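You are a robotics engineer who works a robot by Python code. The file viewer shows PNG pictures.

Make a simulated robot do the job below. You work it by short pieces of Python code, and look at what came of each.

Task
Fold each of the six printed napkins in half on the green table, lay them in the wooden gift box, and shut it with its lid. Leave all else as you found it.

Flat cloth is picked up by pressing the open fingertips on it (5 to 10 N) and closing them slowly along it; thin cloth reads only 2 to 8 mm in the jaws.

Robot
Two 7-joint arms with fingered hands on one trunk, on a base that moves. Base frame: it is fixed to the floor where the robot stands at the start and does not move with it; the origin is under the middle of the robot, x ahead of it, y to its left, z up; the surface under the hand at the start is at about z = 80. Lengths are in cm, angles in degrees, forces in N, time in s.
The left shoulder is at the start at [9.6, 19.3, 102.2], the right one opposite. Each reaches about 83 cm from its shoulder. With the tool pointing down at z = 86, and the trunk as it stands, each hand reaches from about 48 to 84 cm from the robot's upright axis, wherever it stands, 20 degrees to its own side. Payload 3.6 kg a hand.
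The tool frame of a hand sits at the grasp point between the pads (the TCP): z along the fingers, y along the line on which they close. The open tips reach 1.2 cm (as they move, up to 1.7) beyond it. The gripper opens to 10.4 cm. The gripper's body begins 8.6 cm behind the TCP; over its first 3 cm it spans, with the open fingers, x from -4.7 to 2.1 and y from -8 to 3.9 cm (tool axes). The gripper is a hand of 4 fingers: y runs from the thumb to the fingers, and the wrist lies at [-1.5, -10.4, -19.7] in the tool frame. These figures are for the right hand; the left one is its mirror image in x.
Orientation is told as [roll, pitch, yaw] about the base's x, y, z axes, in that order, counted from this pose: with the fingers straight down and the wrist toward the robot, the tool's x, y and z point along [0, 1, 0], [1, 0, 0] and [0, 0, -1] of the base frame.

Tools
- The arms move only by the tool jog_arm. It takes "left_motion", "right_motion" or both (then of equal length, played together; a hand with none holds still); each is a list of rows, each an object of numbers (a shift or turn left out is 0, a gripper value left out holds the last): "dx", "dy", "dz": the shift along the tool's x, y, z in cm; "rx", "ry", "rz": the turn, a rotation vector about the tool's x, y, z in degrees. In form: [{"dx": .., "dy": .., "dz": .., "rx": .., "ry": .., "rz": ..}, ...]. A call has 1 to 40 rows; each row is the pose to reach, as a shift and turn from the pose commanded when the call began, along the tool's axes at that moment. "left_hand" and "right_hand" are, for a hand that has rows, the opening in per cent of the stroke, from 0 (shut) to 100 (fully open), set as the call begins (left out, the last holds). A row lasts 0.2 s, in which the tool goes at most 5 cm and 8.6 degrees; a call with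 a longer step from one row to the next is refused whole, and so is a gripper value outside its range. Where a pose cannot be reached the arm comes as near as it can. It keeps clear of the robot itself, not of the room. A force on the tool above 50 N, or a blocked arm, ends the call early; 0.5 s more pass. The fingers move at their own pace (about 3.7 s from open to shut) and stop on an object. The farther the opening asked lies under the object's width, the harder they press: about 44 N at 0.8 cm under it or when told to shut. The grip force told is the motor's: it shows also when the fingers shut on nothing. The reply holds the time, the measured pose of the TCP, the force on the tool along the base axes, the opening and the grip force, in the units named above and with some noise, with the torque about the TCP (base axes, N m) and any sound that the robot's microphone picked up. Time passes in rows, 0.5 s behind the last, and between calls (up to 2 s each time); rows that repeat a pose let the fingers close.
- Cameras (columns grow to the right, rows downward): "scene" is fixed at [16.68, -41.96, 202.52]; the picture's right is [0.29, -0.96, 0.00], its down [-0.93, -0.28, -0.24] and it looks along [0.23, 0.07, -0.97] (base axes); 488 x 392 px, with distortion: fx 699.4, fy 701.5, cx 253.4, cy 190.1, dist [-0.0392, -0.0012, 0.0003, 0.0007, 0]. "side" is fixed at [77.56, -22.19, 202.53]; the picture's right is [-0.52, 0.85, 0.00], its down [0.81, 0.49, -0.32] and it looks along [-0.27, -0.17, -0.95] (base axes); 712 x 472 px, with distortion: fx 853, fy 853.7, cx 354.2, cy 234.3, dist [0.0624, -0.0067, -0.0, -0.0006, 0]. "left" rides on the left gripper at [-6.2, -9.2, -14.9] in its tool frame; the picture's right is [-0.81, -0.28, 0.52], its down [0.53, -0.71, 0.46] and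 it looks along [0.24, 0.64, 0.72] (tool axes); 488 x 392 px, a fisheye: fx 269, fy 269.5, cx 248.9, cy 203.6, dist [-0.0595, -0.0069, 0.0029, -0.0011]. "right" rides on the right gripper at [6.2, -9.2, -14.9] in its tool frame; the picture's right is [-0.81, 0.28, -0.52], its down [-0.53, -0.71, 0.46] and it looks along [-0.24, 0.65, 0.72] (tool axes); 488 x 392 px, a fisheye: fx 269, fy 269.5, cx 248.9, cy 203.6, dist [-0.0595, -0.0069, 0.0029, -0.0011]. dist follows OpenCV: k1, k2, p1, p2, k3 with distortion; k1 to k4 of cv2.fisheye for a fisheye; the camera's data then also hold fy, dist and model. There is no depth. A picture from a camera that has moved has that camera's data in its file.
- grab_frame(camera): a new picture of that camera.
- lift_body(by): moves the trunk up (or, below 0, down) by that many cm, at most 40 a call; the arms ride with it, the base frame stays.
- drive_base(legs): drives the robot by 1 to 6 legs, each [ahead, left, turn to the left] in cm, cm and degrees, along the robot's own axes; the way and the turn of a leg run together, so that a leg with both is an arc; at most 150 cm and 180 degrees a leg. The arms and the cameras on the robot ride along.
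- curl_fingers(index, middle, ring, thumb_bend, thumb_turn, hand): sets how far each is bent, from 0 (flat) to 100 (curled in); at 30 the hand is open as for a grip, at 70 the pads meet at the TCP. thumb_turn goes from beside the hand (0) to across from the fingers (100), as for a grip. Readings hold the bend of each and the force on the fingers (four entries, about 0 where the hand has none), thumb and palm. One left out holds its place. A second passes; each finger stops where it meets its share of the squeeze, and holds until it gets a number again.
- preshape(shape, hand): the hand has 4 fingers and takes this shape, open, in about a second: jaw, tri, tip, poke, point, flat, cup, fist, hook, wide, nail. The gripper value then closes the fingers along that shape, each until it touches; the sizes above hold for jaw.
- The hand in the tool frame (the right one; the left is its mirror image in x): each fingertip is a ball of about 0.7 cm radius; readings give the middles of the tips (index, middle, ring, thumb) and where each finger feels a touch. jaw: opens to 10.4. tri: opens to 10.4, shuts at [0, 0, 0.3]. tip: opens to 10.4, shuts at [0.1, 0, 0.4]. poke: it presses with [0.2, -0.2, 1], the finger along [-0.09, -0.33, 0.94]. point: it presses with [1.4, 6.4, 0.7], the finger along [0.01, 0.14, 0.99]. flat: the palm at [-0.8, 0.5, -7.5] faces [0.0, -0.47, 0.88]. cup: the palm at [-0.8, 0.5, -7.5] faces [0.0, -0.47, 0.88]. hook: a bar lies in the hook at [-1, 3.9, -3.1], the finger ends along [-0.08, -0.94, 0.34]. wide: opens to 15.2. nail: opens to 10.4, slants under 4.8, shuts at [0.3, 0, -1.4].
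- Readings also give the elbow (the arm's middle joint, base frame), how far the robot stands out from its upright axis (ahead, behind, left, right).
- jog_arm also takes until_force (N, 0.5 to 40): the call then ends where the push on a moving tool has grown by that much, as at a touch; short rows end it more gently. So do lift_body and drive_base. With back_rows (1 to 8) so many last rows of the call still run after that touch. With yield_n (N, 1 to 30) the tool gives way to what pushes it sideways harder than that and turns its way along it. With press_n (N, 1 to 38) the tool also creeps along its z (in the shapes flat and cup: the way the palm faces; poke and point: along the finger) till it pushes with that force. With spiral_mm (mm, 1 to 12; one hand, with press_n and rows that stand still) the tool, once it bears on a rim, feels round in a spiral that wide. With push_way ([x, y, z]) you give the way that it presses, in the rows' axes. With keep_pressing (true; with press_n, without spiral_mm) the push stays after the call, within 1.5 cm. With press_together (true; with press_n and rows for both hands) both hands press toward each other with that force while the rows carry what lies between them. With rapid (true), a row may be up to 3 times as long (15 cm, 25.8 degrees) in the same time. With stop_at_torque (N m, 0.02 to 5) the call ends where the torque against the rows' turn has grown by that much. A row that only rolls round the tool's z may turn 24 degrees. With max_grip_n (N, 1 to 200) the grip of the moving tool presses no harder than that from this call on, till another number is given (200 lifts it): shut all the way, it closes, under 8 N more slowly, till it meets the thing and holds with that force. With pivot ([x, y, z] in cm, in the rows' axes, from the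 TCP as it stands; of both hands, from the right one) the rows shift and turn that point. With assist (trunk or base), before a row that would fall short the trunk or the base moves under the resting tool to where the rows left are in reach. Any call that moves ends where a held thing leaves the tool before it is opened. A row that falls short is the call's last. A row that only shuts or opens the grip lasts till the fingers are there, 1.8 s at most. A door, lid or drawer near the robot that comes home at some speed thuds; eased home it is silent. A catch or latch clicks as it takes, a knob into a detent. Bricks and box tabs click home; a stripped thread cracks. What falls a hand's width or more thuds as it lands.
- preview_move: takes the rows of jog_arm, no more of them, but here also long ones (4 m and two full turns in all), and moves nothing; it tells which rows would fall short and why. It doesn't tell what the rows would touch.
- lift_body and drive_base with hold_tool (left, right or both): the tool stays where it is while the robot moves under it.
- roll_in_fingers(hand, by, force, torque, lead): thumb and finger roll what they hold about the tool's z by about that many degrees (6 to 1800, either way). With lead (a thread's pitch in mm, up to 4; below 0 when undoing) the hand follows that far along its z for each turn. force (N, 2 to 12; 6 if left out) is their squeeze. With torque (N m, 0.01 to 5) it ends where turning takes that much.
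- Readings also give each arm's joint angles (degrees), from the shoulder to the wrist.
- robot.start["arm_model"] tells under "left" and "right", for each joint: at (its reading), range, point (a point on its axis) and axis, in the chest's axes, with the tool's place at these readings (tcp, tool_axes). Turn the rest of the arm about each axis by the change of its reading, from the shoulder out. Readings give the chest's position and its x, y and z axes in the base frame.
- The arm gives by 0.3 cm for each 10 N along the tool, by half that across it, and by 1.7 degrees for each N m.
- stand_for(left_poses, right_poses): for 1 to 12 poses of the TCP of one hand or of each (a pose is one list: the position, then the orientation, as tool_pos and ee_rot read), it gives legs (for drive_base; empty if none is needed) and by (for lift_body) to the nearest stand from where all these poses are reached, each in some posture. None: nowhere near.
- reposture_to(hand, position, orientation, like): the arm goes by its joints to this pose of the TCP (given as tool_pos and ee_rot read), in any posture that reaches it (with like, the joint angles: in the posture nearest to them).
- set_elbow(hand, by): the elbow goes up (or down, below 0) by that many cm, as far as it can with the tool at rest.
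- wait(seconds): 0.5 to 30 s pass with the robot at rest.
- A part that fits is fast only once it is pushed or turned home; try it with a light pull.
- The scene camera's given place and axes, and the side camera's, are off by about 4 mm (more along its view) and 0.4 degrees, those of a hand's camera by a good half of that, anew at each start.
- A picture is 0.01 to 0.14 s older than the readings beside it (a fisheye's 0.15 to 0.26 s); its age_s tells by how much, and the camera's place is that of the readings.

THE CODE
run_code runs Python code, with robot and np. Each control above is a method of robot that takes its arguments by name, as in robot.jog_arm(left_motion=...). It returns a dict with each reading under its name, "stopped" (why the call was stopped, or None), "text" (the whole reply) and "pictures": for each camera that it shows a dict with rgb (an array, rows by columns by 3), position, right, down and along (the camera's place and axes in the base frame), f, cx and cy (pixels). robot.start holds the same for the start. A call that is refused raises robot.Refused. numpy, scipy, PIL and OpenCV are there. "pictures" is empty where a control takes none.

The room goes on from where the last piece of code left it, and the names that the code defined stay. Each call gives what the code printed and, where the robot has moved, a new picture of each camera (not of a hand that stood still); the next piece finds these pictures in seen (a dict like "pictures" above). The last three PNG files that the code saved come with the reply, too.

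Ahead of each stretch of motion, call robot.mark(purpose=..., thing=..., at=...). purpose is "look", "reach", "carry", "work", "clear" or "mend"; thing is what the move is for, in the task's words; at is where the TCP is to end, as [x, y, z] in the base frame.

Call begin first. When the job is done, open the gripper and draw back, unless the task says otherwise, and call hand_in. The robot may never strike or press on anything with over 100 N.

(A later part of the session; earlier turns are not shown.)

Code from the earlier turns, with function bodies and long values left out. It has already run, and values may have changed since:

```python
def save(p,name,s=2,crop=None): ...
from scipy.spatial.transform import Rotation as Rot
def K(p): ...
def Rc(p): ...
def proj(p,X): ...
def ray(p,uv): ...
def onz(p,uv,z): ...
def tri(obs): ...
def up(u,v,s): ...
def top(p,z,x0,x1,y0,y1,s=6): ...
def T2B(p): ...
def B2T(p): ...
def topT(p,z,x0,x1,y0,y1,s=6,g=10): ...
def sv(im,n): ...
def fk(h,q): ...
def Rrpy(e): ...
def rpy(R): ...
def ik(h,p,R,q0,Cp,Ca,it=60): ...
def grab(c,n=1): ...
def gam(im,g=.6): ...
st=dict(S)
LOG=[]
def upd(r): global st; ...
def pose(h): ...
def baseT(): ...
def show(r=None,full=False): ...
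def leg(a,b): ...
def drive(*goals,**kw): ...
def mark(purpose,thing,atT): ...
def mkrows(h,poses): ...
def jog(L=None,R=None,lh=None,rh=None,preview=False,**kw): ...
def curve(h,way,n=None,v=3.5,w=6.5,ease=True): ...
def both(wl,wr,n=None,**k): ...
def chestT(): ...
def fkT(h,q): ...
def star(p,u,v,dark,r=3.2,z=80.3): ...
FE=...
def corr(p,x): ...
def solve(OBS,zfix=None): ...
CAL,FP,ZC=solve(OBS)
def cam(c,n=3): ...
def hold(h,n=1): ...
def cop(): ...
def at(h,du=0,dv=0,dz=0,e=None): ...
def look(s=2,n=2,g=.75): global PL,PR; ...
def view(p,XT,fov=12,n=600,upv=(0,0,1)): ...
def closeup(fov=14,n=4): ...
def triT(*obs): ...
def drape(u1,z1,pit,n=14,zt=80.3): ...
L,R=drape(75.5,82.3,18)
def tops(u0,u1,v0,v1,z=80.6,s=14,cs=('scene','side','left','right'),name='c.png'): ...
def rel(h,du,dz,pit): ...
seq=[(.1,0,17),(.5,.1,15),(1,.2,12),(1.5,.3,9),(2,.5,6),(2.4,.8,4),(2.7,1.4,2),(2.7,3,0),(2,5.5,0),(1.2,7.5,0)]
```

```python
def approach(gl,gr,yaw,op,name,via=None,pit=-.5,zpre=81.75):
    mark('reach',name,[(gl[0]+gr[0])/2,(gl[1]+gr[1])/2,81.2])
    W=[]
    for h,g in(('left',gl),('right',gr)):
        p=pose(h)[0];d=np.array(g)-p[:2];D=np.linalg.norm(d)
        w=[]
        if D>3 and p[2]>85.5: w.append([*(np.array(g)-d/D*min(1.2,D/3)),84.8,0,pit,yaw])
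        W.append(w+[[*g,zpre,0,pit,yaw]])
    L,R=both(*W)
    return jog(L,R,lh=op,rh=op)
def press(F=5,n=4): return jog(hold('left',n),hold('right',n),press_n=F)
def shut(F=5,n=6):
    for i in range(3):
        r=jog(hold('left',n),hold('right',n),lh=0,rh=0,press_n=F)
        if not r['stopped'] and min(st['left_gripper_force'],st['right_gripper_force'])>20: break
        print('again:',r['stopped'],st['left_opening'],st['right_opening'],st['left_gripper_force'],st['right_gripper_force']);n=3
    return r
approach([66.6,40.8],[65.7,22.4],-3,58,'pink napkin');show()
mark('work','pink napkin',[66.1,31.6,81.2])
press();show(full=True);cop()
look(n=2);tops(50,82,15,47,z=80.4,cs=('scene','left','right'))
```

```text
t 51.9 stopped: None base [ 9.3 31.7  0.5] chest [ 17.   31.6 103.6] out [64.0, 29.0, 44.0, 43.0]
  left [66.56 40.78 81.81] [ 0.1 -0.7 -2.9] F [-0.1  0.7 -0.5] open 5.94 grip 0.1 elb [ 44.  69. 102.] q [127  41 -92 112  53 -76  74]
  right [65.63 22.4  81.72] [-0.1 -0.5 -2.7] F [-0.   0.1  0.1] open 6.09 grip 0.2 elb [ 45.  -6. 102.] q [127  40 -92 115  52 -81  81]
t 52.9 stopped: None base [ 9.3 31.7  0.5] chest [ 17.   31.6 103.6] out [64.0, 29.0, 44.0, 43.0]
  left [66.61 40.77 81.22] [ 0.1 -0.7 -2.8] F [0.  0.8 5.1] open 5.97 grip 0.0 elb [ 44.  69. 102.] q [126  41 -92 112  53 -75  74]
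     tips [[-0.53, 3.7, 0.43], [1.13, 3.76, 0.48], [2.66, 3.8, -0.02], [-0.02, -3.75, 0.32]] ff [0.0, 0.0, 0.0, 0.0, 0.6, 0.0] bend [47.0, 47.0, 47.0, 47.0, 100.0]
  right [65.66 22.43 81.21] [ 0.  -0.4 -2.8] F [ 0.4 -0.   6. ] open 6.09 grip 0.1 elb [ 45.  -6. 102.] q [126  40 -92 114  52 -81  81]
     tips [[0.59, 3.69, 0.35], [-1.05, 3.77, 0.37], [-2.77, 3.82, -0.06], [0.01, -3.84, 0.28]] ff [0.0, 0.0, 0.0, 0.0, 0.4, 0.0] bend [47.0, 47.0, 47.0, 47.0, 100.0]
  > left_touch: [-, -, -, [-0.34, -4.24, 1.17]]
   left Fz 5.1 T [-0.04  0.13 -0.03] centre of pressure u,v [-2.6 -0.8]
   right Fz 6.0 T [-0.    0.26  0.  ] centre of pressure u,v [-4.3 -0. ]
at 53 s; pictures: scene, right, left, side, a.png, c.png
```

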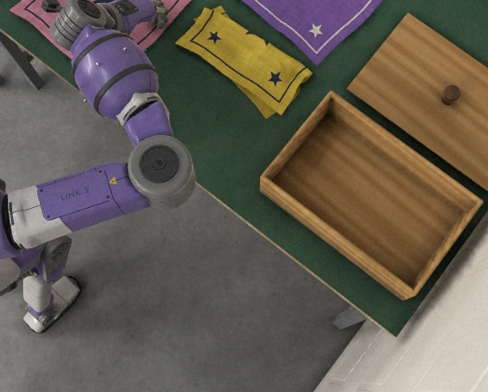

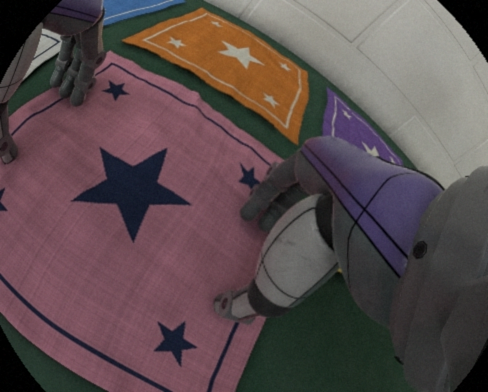

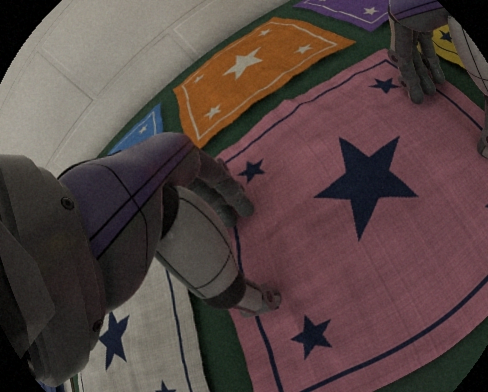

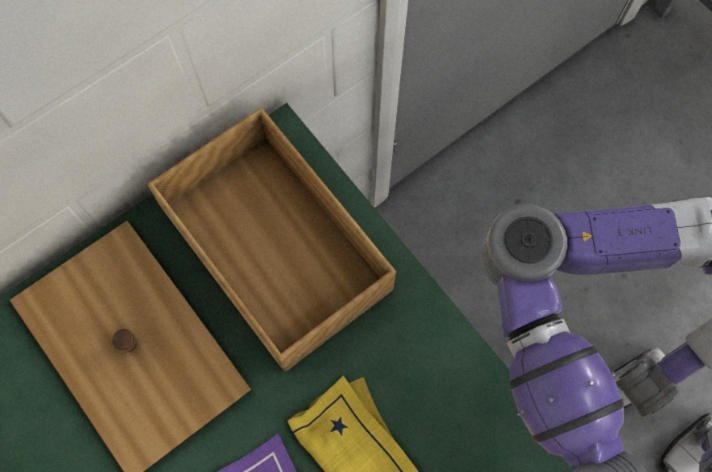

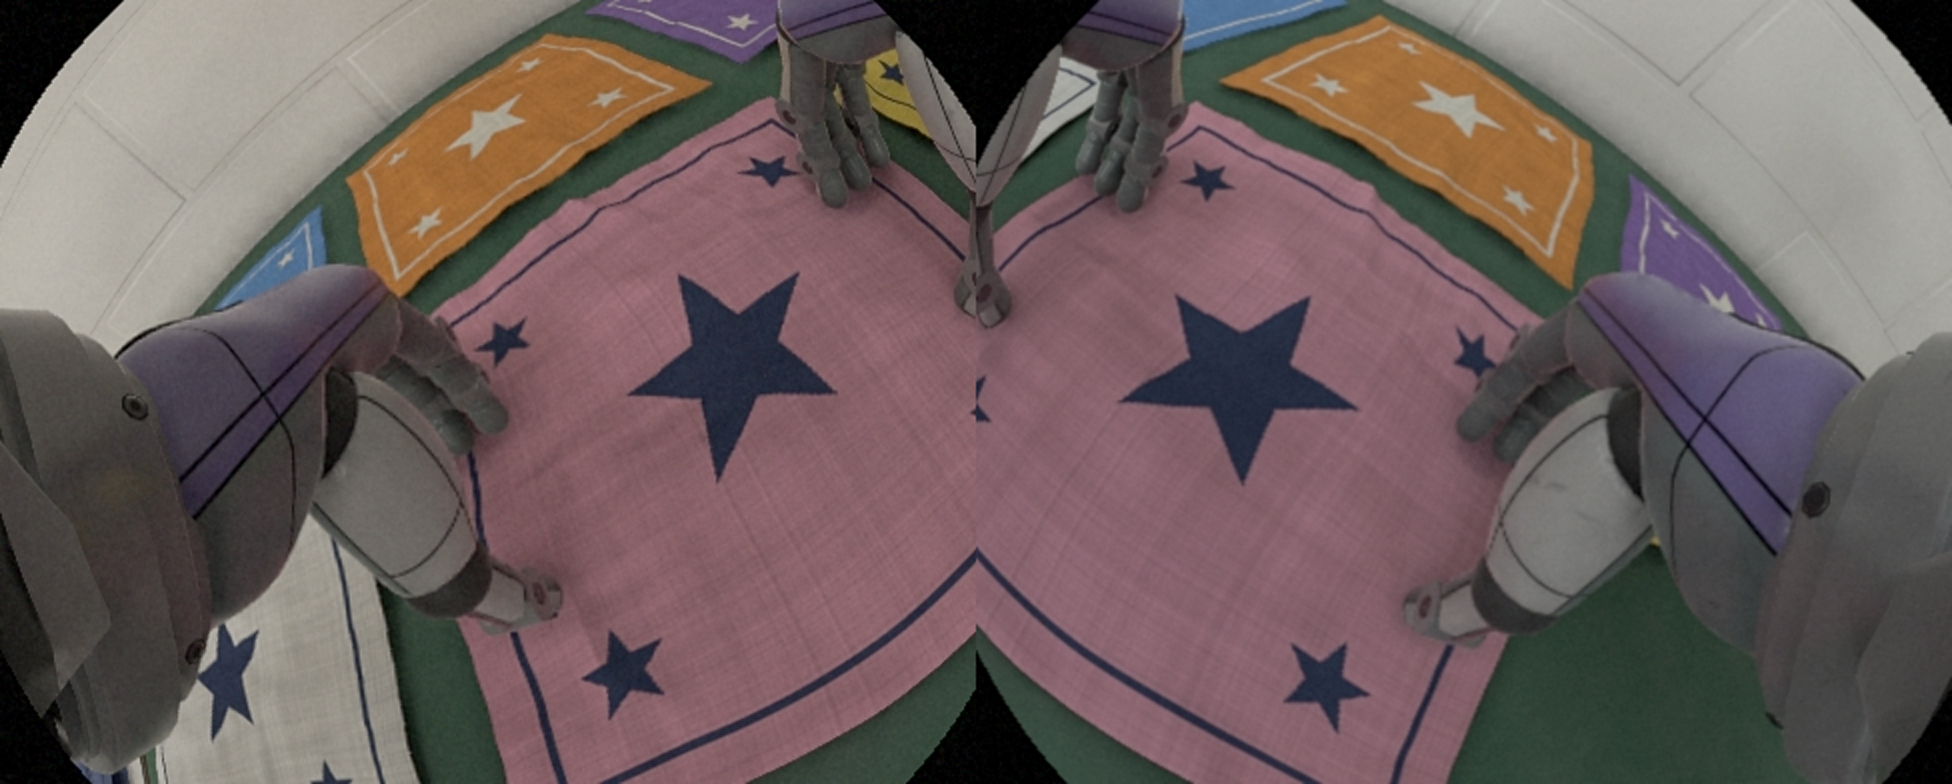

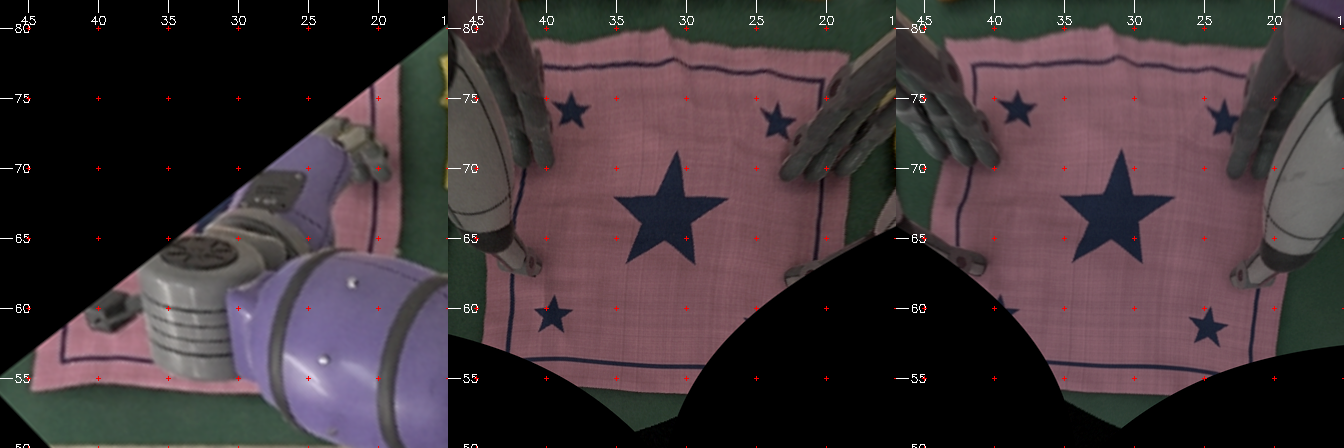

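```python
def COP(h):
    F=B2T(st[h+'_contact_force']);T=B2T(st[h+'_ft_torque']);return -T[1]/max(F[2],2)*100
def tipped(h,d):
    p,R=pose(h);return (p,Rot.from_euler('y',d,degrees=True).as_matrix()@R)
def level(F=5,tol=2.2,tries=1):
    for i in range(tries):
        c={h:COP(h) for h in('left','right')}
        if max(abs(x) for x in c.values())<tol: break
        d={h:float(np.clip(-.14*c[h],-.7,.7)) for h in c}
        jog([tipped('left',d['left'])]*2,[tipped('right',d['right'])]*2,press_n=F);cop()
level()
shut();show(full=True);cop()
closeup();tops(50,82,15,47,z=80.4,cs=('scene','left','right'))
```

```text
left Fz 5.3 T [-0.05 -0.03 -0.03] centre of pressure u,v [ 0.6 -1. ]
   right Fz 3.8 T [-0.01 -0.12 -0.01] centre of pressure u,v [ 3.2 -0.2]
again: stopped in row 1 (left hand): the held thing left the tool; the commanded pose is now the measured one 0.0 0.9 0.1 2.7
t 57.9 stopped: None base [ 9.3 31.7  0.5] chest [ 17.   31.6 103.6] out [62.0, 29.0, 44.0, 43.0]
  left [66.51 40.77 81.09] [-0.  -0.2 -2.8] F [0.2 0.1 0.3] open 0.0 grip 43.8 elb [ 44.  69. 102.] q [126  41 -92 112  53 -75  74]
     tips [[-0.75, -0.02, 0.21], [1.0, -0.8, -0.05], [2.72, -0.07, 0.03], [0.21, 1.91, -0.49]] ff [0.0, 0.1, 0.0, 0.0, 0.0, 0.0] bend [72.0, 75.0, 72.0, 70.0, 100.0]
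  right [65.82 22.55 81.37] [ 0.2 -0.1 -2.7] F [-3.5  1.4  9.4] open 0.0 grip 37.6 elb [ 45.  -5. 102.] q [126  40 -91 114  52 -80  80]
     tips [[0.56, -0.01, 0.35], [-1.09, -0.08, 0.35], [-2.77, -0.13, 0.05], [-0.13, -1.04, 0.52]] ff [0.1, 0.0, 0.0, 0.1, 0.1, 0.1] bend [71.0, 72.0, 72.0, 70.0, 100.0]
   left Fz 0.3 T [-0.04 -0.09 -0.03] centre of pressure u,v [ 30.1 -13.4]
   right Fz 9.4 T [ 0.02  0.17 -0.02] centre of pressure u,v [-1.8  0.2]
at 59 s; pictures: scene, right, left, side, a.png, b.png, c.png
```

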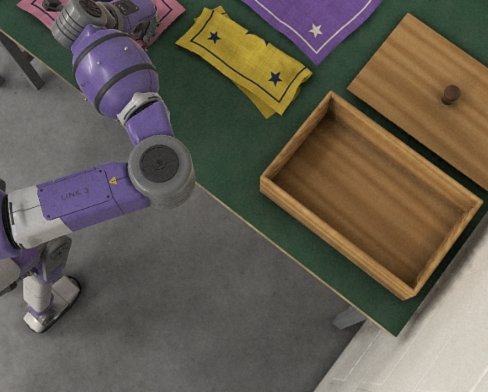

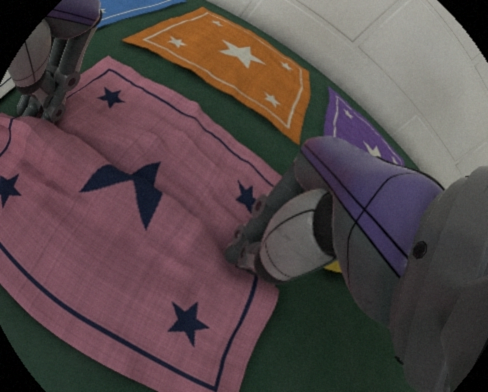

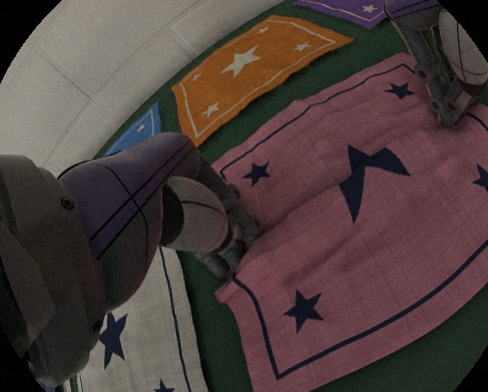

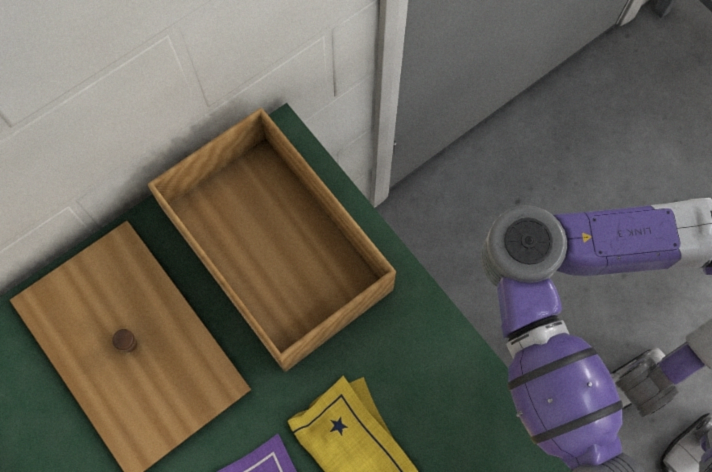

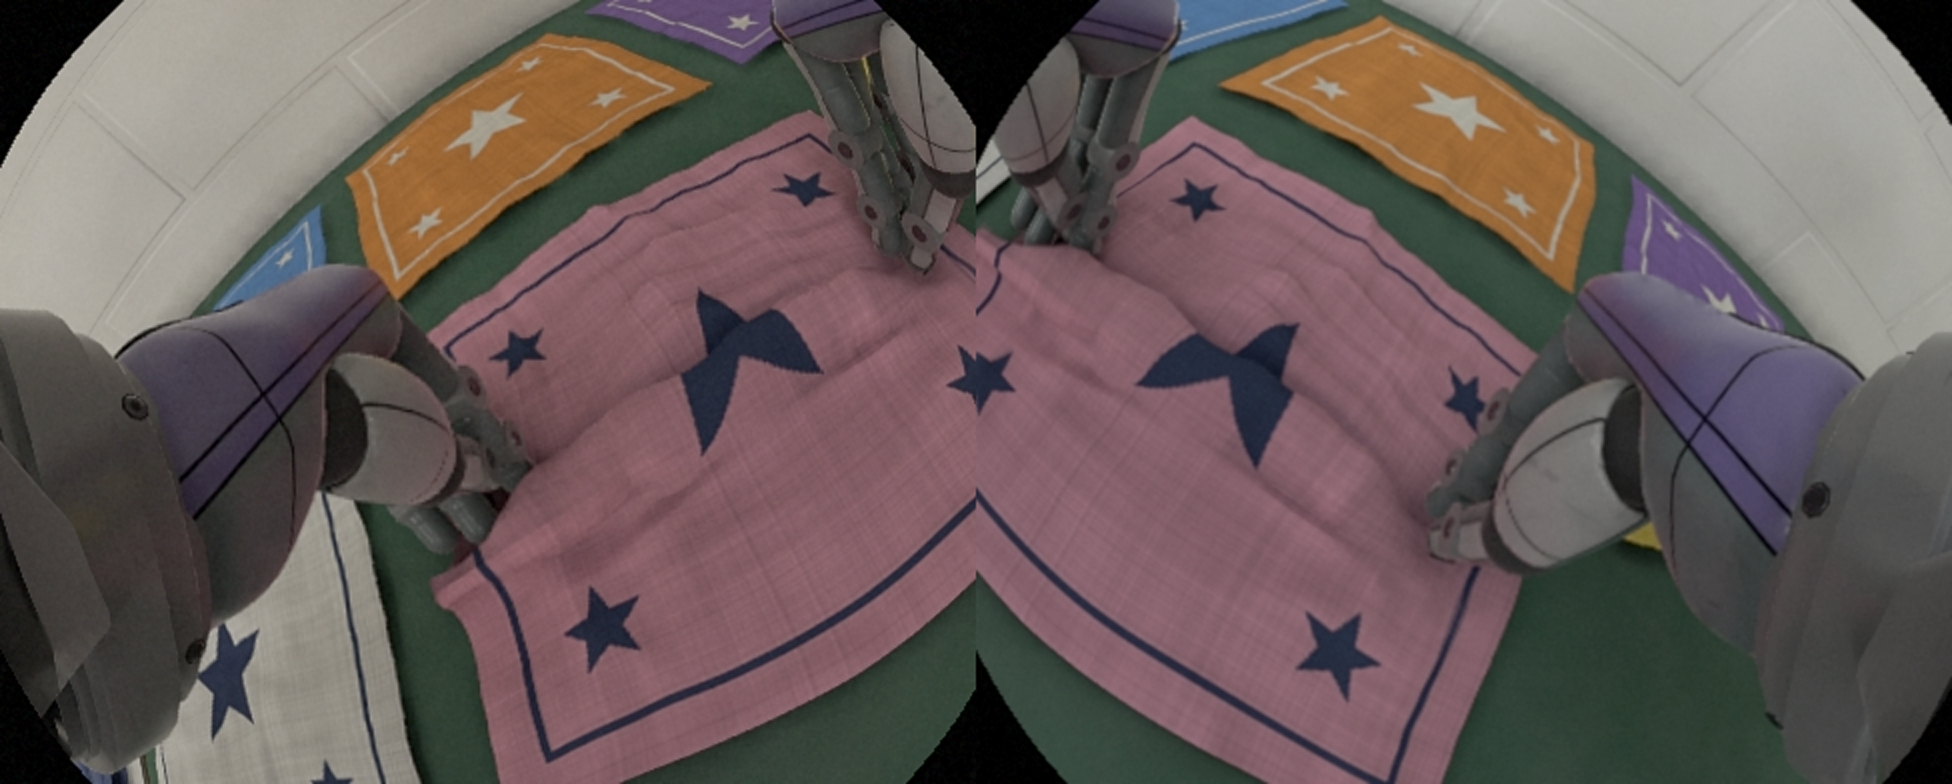

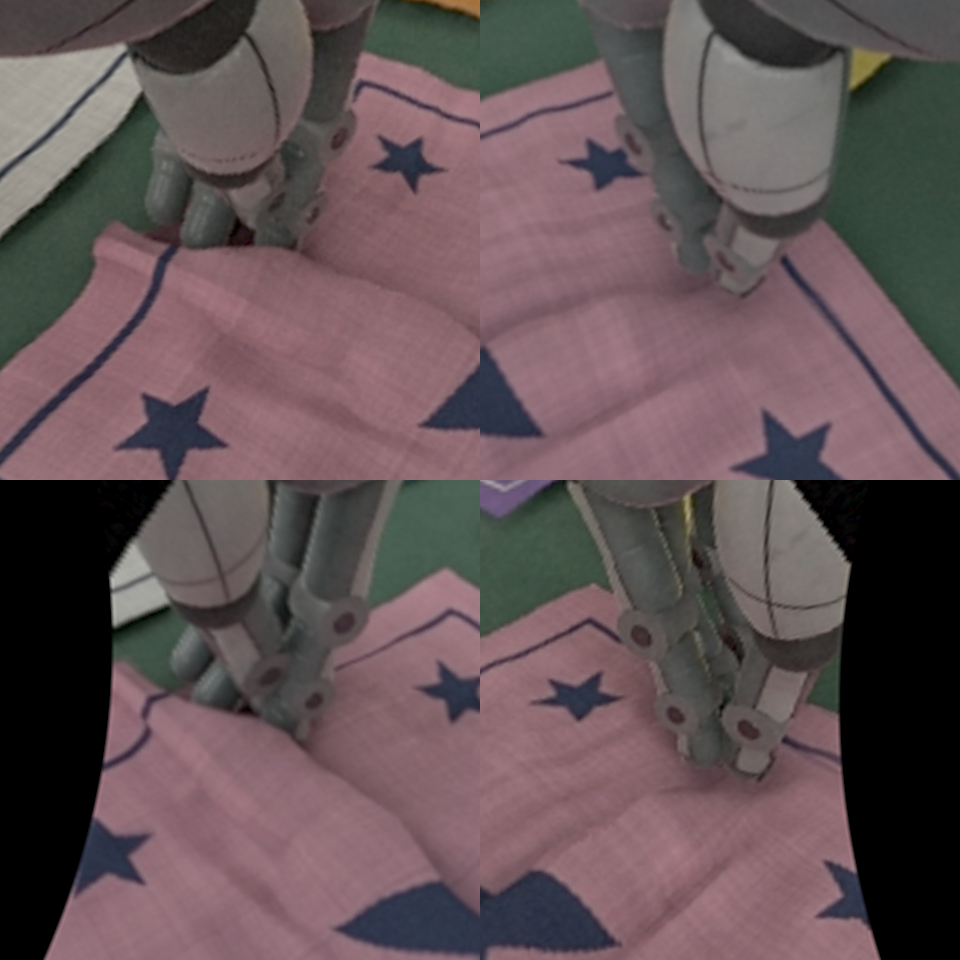

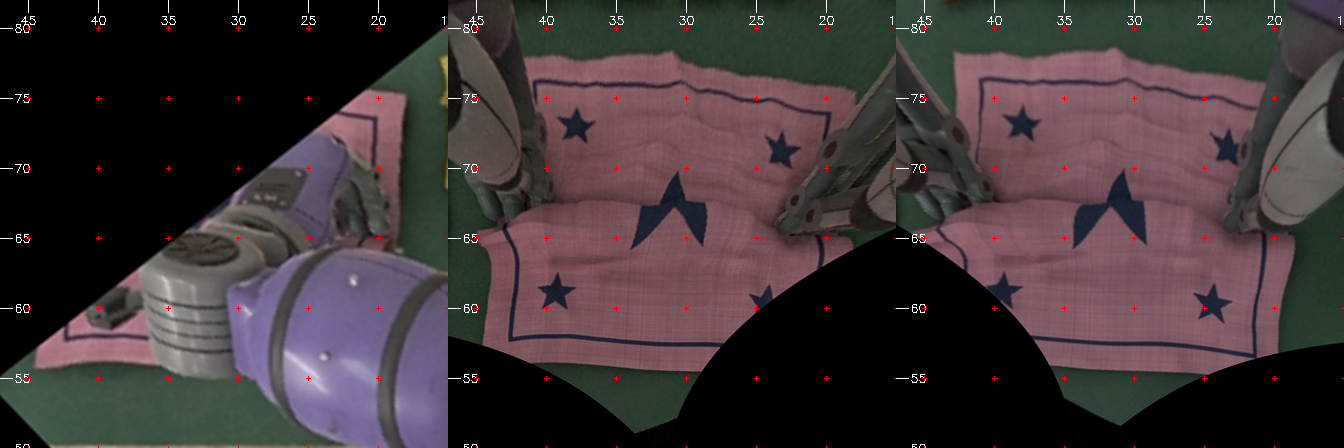

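```python
for l in LOG[-3:]: print({k:l.get(k) for k in('clock','left_mean force','right_mean force','left_fingertips','right_fingertips','left_tool_pos','right_tool_pos')})
mark('mend','pink napkin',[66,31.6,81.3])
def straight(h,seq,e): 
    return [(np.array(s,float),Rrpy(e)) for s in seq]
E=[0,-.2,-2.8]
r=jog(straight('left',[[66.5,40.8,82.2],[66.5,40.8,83.5]],E),straight('right',[[65.8,22.5,82.2],[65.8,22.5,83.5]],E))
r=jog(straight('left',[[66.5,40.7,83.6]]*7+[[66.5,40.6,83.3]],E),straight('right',[[65.6,22.5,83.6]]*7+[[65.5,22.6,83.3]],E),lh=55,rh=55);show(full=True)
closeup();tops(50,82,15,47,z=80.4,cs=('scene','left','right'))
```

```text
{'clock': 53.6, 'left_mean force': None, 'right_mean force': None, 'left_fingertips': [[-0.53, 3.7, 0.43], [1.08, 3.73, 0.35], [2.66, 3.8, -0.02], [-0.02, -3.75, 0.32]], 'right_fingertips': [[0.59, 3.69, 0.35], [-1.05, 3.77, 0.37], [-2.77, 3.82, -0.06], [0.01, -3.84, 0.28]], 'left_tool_pos': [76.82, 14.18, 81.2], 'right_tool_pos': [69.36, -2.6, 81.2]}
{'clock': 56.8, 'left_mean force': None, 'right_mean force': None, 'left_fingertips': [[-0.78, 1.25, 0.37], [1.08, 0.07, 0.25], [2.71, 0.77, 0.08], [0.03, 1.08, -0.38]], 'right_fingertips': [[0.71, 0.15, 0.32], [-1.11, 0.71, 0.21], [-2.8, 0.0, -0.05], [-0.02, -1.84, 0.23]], 'left_tool_pos': [76.61, 14.16, 81.2], 'right_tool_pos': [69.44, -2.67, 81.24]}
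{'clock': 57.9, 'left_mean force': [-0.77, 1.02, 4.54], 'right_mean force': [-0.95, 0.92, 6.55], 'left_fingertips': [[-0.75, -0.02, 0.21], [1.0, -0.8, -0.05], [2.72, -0.07, 0.03], [0.21, 1.91, -0.49]], 'right_fingertips': [[0.56, -0.01, 0.35], [-1.09, -0.08, 0.35], [-2.77, -0.13, 0.05], [-0.13, -1.04, 0.52]], 'left_tool_pos': [76.7, 14.23, 81.09], 'right_tool_pos': [69.53, -2.54, 81.37]}
t 61.8 stopped: None base [ 9.3 31.7  0.5] chest [ 17.1  31.6 103.6] out [64.0, 29.0, 43.0, 43.0]
  left [66.41 40.57 83.29] [ 0.1 -0.1 -2.8] F [-0.1  0.3 -0.7] open 5.8 grip 0.1 elb [ 44.  69. 103.] q [128  40 -90 112  56 -78  72]
     tips [[-0.65, 3.52, 0.44], [1.16, 3.59, 0.35], [2.69, 3.64, -0.01], [-0.01, -3.59, 0.35]] ff [0.0, 0.0, 0.1, 0.0, 0.0, 0.0] bend [48.0, 48.0, 48.0, 47.0, 100.0]
  right [65.49 22.59 83.34] [-0.3 -0.4 -2.7] F [ 0.2  0.3 -0.1] open 5.51 grip 0.2 elb [ 45.  -5. 103.] q [128  40 -90 115  54 -83  80]
     tips [[0.69, 3.5, 0.42], [-1.07, 3.61, 0.39], [-2.69, 3.64, 0.05], [0.01, -3.63, 0.32]] ff [0.0, 0.0, 0.0, 0.0, 0.0, 0.1] bend [48.0, 48.0, 48.0, 49.0, 100.0]
at 62 s; pictures: scene, right, left, side, a.png, b.png, c.png
```

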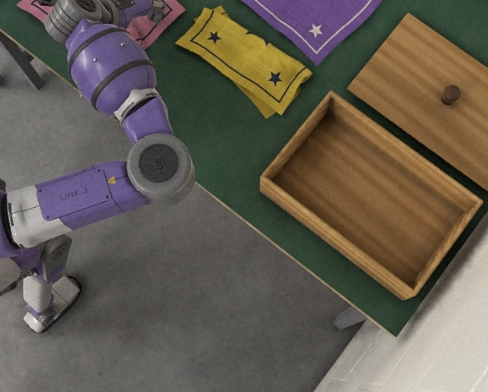

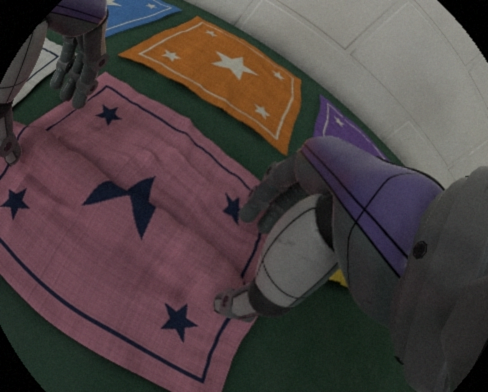

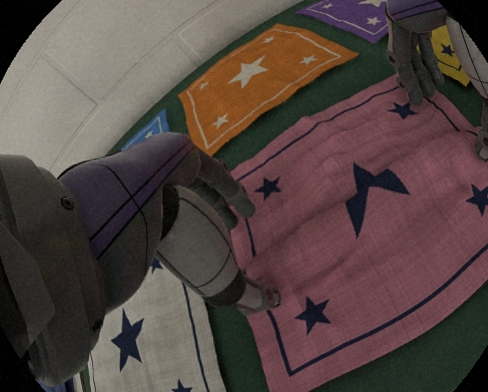

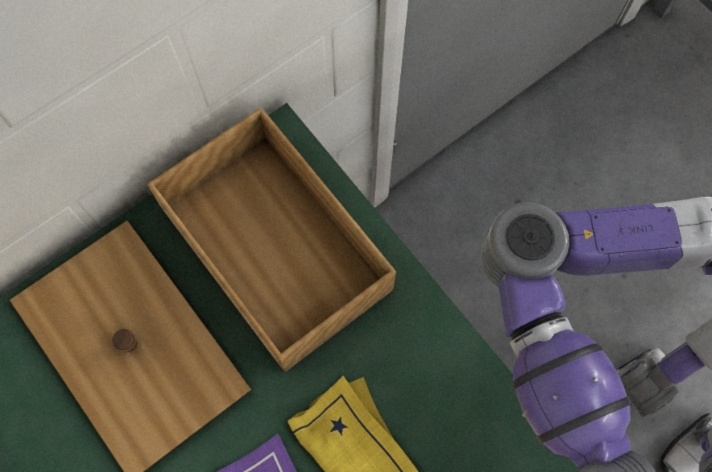

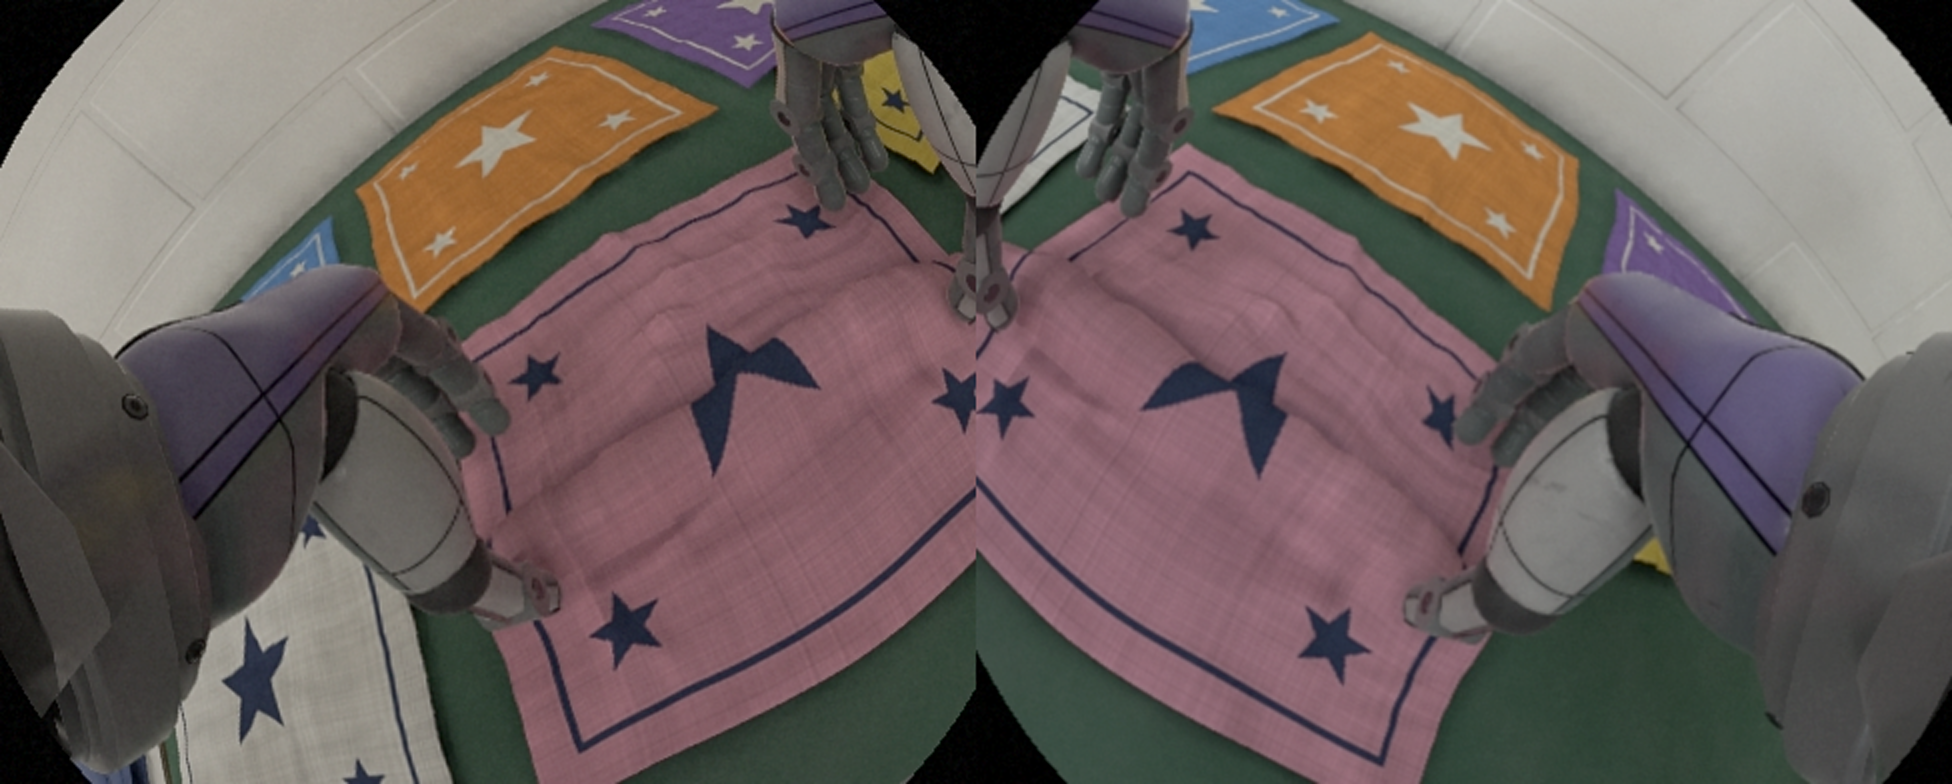

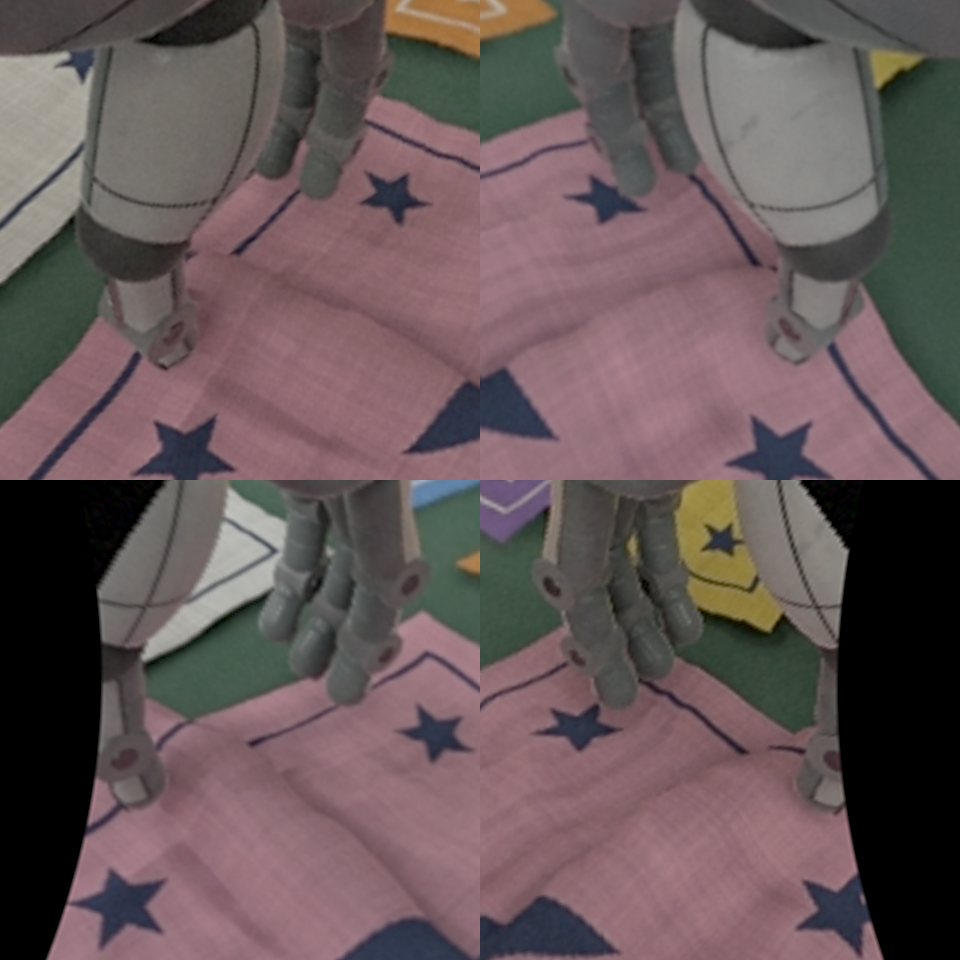

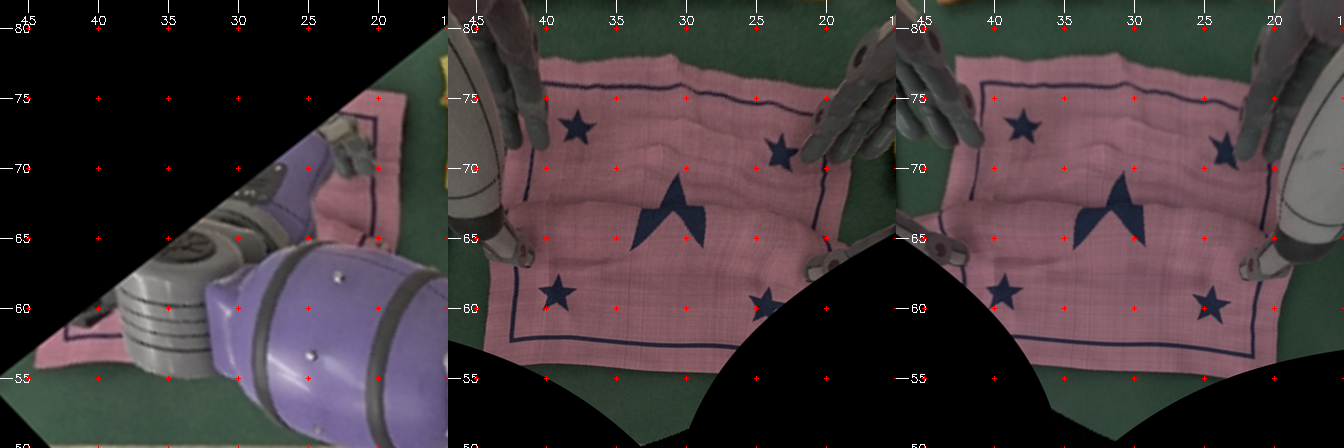

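```python
mark('mend','pink napkin',[63,31.6,81.2])
E=[0,-.1,-2.8]
r=jog(straight('left',[[66.3,40.5,82.5],[66.3,40.5,81.6]],E),straight('right',[[65.4,22.6,82.5],[65.4,22.6,81.6]],E))
press(4,4);cop();level(4);show(full=True)
def sweep(F=4,extra=3,hands=('left','right'),k=1.0):
    M={}
    ns=[]
    for h in hands:
        p,R=pose(h);travel=(-st[h+'_fingertips'][3][1]-.7)*k
        y=R[:,1].copy();y[2]=0
        ns.append(int(np.ceil(travel/.28/k)));M[h]=(p,R,y,travel)
    n=max(ns)+extra
    P={h:[(p-y*min(tr,.28*k*(i+1)),R) for i in range(n)] for h,(p,R,y,tr) in M.items()}
    return jog(P.get('left'),P.get('right'),lh=0 if 'left' in P else None,rh=0 if 'right' in P else None,press_n=F)
mark('work','pink napkin',[63,31.6,81.2])
r=sweep();show(full=True);cop()
closeup();tops(50,82,15,47,z=80.4,cs=('scene','left','right'))
```

```text
left Fz 3.6 T [-0.04 -0.07 -0.03] centre of pressure u,v [ 1.9 -1.1]
   right Fz 6.0 T [-0.01  0.18  0.  ] centre of pressure u,v [-2.9 -0.2]
   left Fz 3.4 T [-0.03 -0.15 -0.03] centre of pressure u,v [ 4.4 -0.8]
   right Fz 3.2 T [-0.03 -0.09  0.01] centre of pressure u,v [ 2.7 -1. ]
t 64.5 stopped: None base [ 9.3 31.7  0.5] chest [ 17.   31.6 103.6] out [64.0, 29.0, 43.0, 43.0]
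  left [66.41 40.47 81.19] [ 0.1 -0.7 -2.8] F [-0.1  0.8  3.4] open 5.68 grip 0.0 elb [ 44.  69. 102.] q [125  40 -91 112  52 -76  74]
     tips [[-0.65, 3.52, 0.44], [1.11, 3.49, 0.35], [2.69, 3.64, -0.01], [-0.04, -3.77, 0.26]] ff [0.0, 0.1, 0.0, 0.0, 0.0, 0.0] bend [48.0, 48.0, 48.0, 50.0, 100.0]
  right [65.4 22.6 81.2] [ 0.1  0.2 -3.3] F [ 0.4 -0.2  3.2] open 5.71 grip 0.1 elb [ 45.  -5. 102.] q [125  40 -90 114  52 -82  81]
     tips [[0.69, 3.5, 0.42], [-1.07, 3.61, 0.39], [-2.69, 3.64, 0.05], [0.01, -3.63, 0.32]] ff [0.1, 0.0, 0.0, 0.1, 0.0, 0.0] bend [48.0, 48.0, 48.0, 48.0, 100.0]
t 67.8 stopped: None base [ 9.3 31.7  0.5] chest [ 17.   31.6 103.6] out [59.0, 29.0, 44.0, 44.0]
  left [63.28 40.55 81.19] [-0.3 -0.4 -2.8] F [-0.6  0.3  2.2] open 0.32 grip 43.9 elb [ 43.  70. 101.] q [124  43 -90 120  51 -79  78]
     tips [[-0.69, 1.5, 0.26], [1.14, 0.8, 0.38], [2.71, 0.54, -0.01], [-0.21, 0.09, 0.26]] ff [0.1, 0.0, 0.1, 0.0, 0.0, 0.1] bend [65.0, 70.0, 70.0, 70.0, 100.0]
  right [62.46 22.72 81.1 ] [ 0.1  0.4 -3.3] F [1.1 0.2 2.1] open 1.33 grip 44.5 elb [ 44.  -6. 101.] q [124  41 -90 121  51 -85  85]
     tips [[0.61, 2.09, 0.17], [-1.16, 1.4, 0.14], [-2.82, 1.59, -0.03], [0.02, 1.59, -0.59]] ff [0.0, 0.0, 0.1, 0.0, 0.1, 0.0] bend [61.0, 67.0, 63.0, 74.0, 100.0]
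   left Fz 2.2 T [-0.04 -0.07 -0.02] centre of pressure u,v [ 3.1 -1.7]
   right Fz 2.1 T [-0.   -0.04 -0.01] centre of pressure u,v [ 2.1 -0.2]
at 69 s; pictures: scene, right, left, side, a.png, b.png, c.png
```

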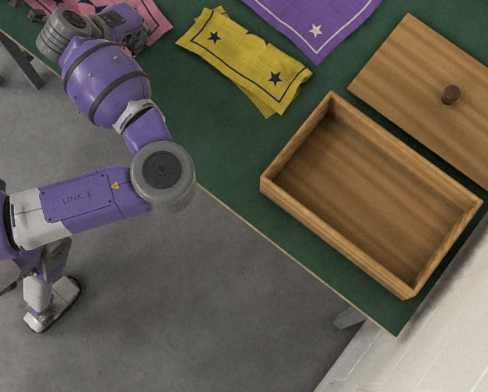

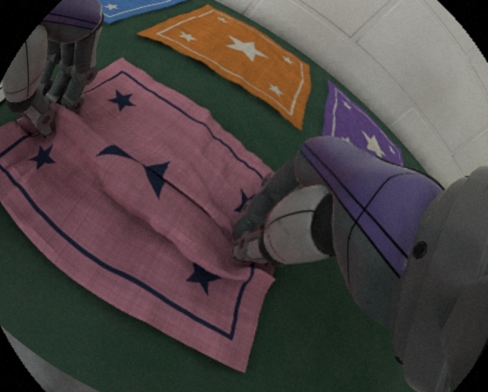

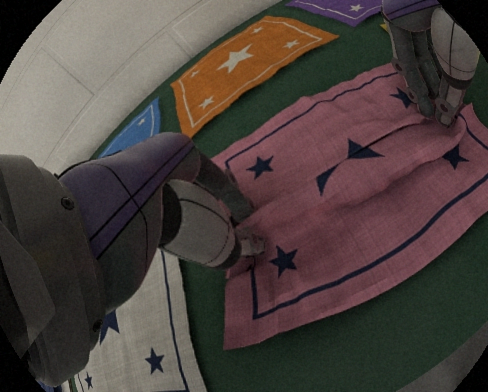

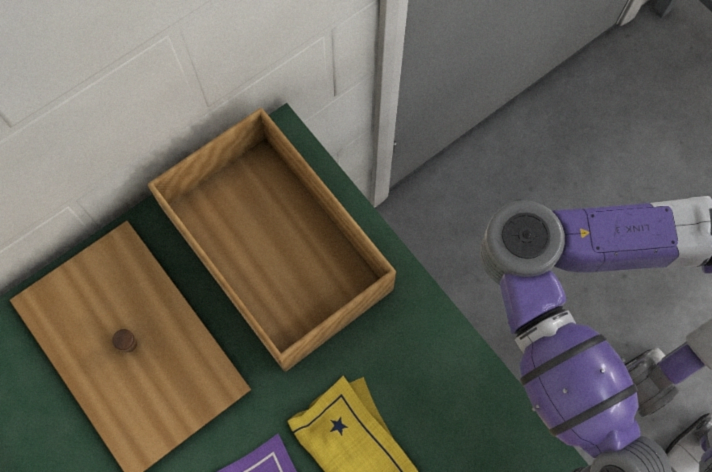

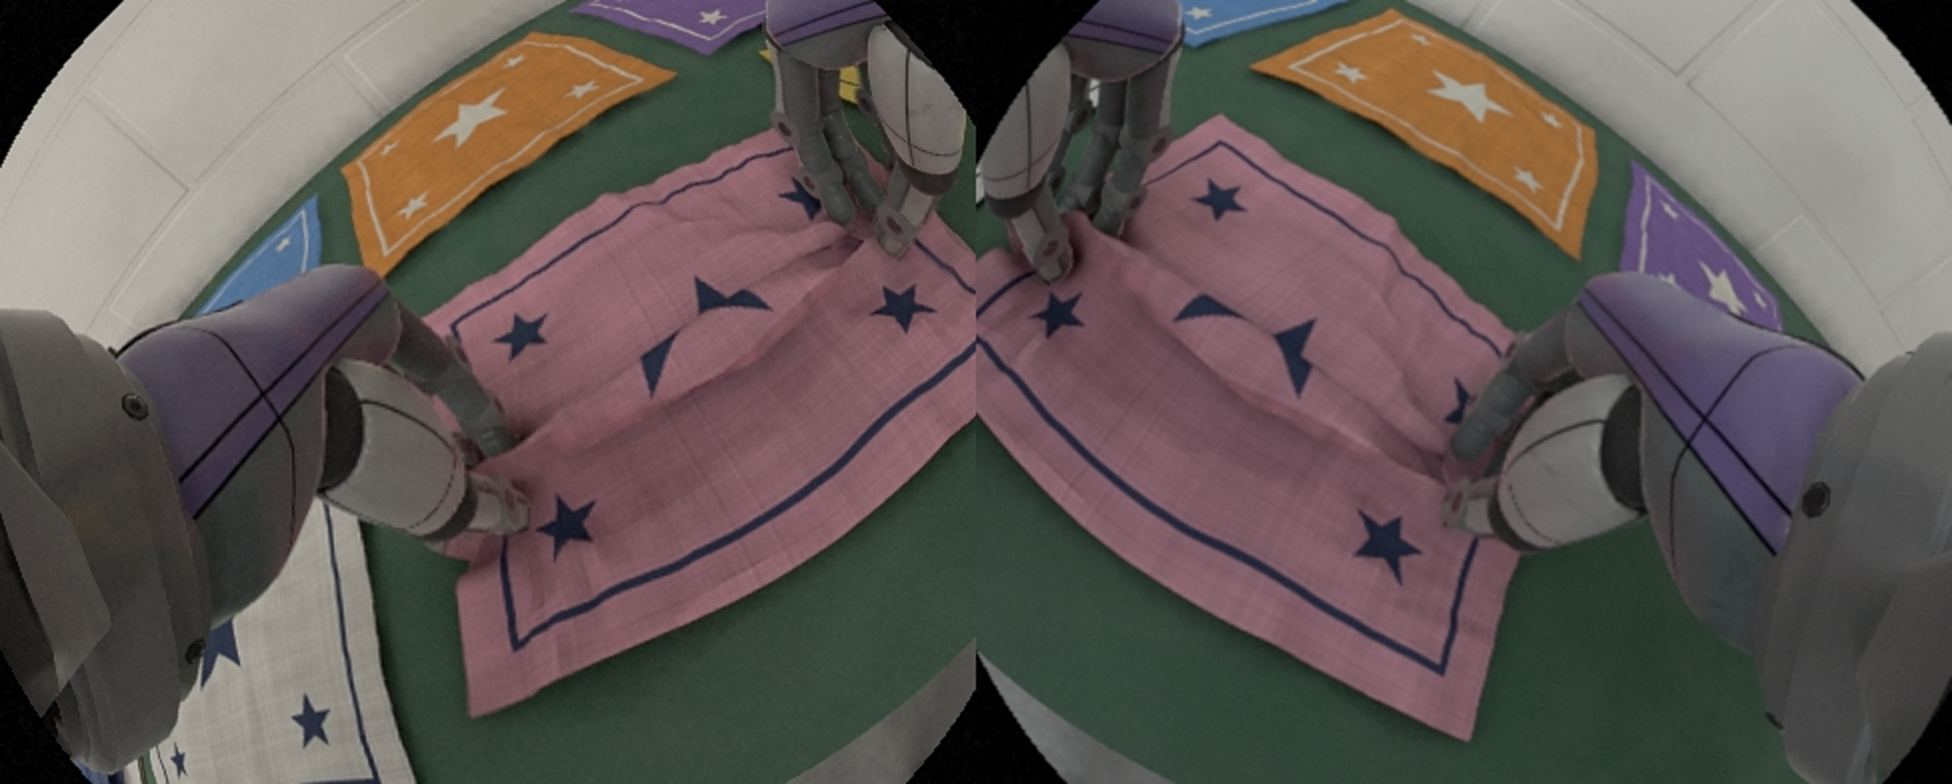

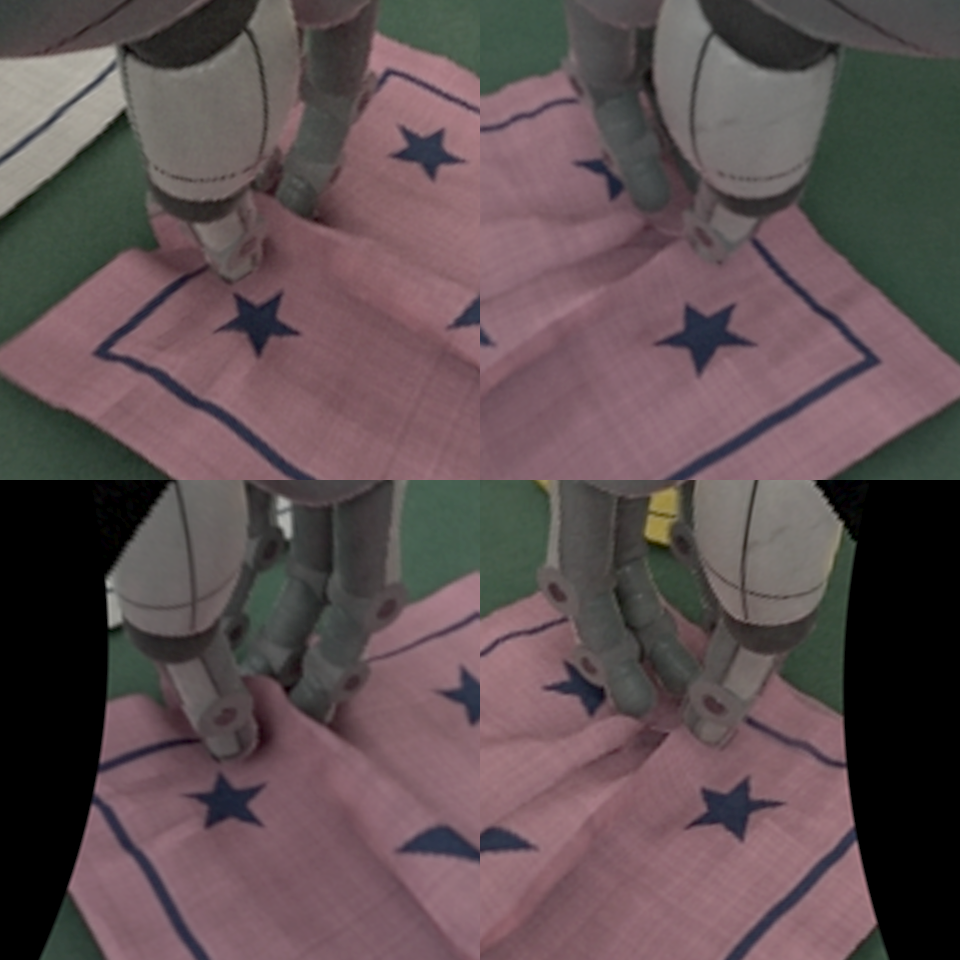

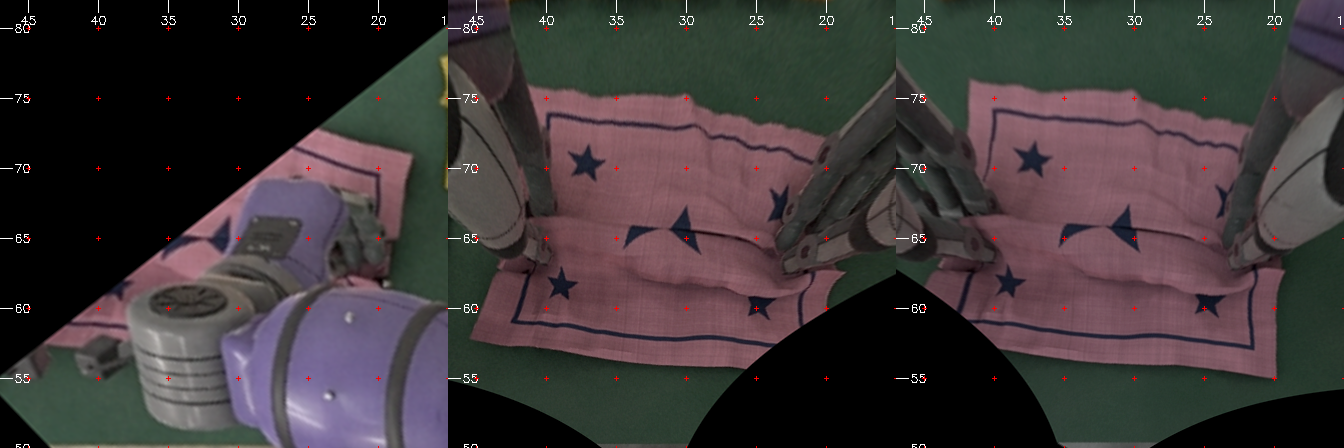

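```python
r=robot.grab_frame(camera='right');print(r['text'][:1500])
if 'left_fingertips' in r: upd(r);show(full=True)
closeup(fov=11,n=6)
```

```text
taken
at 71 s; pictures: a.png, b.png
```

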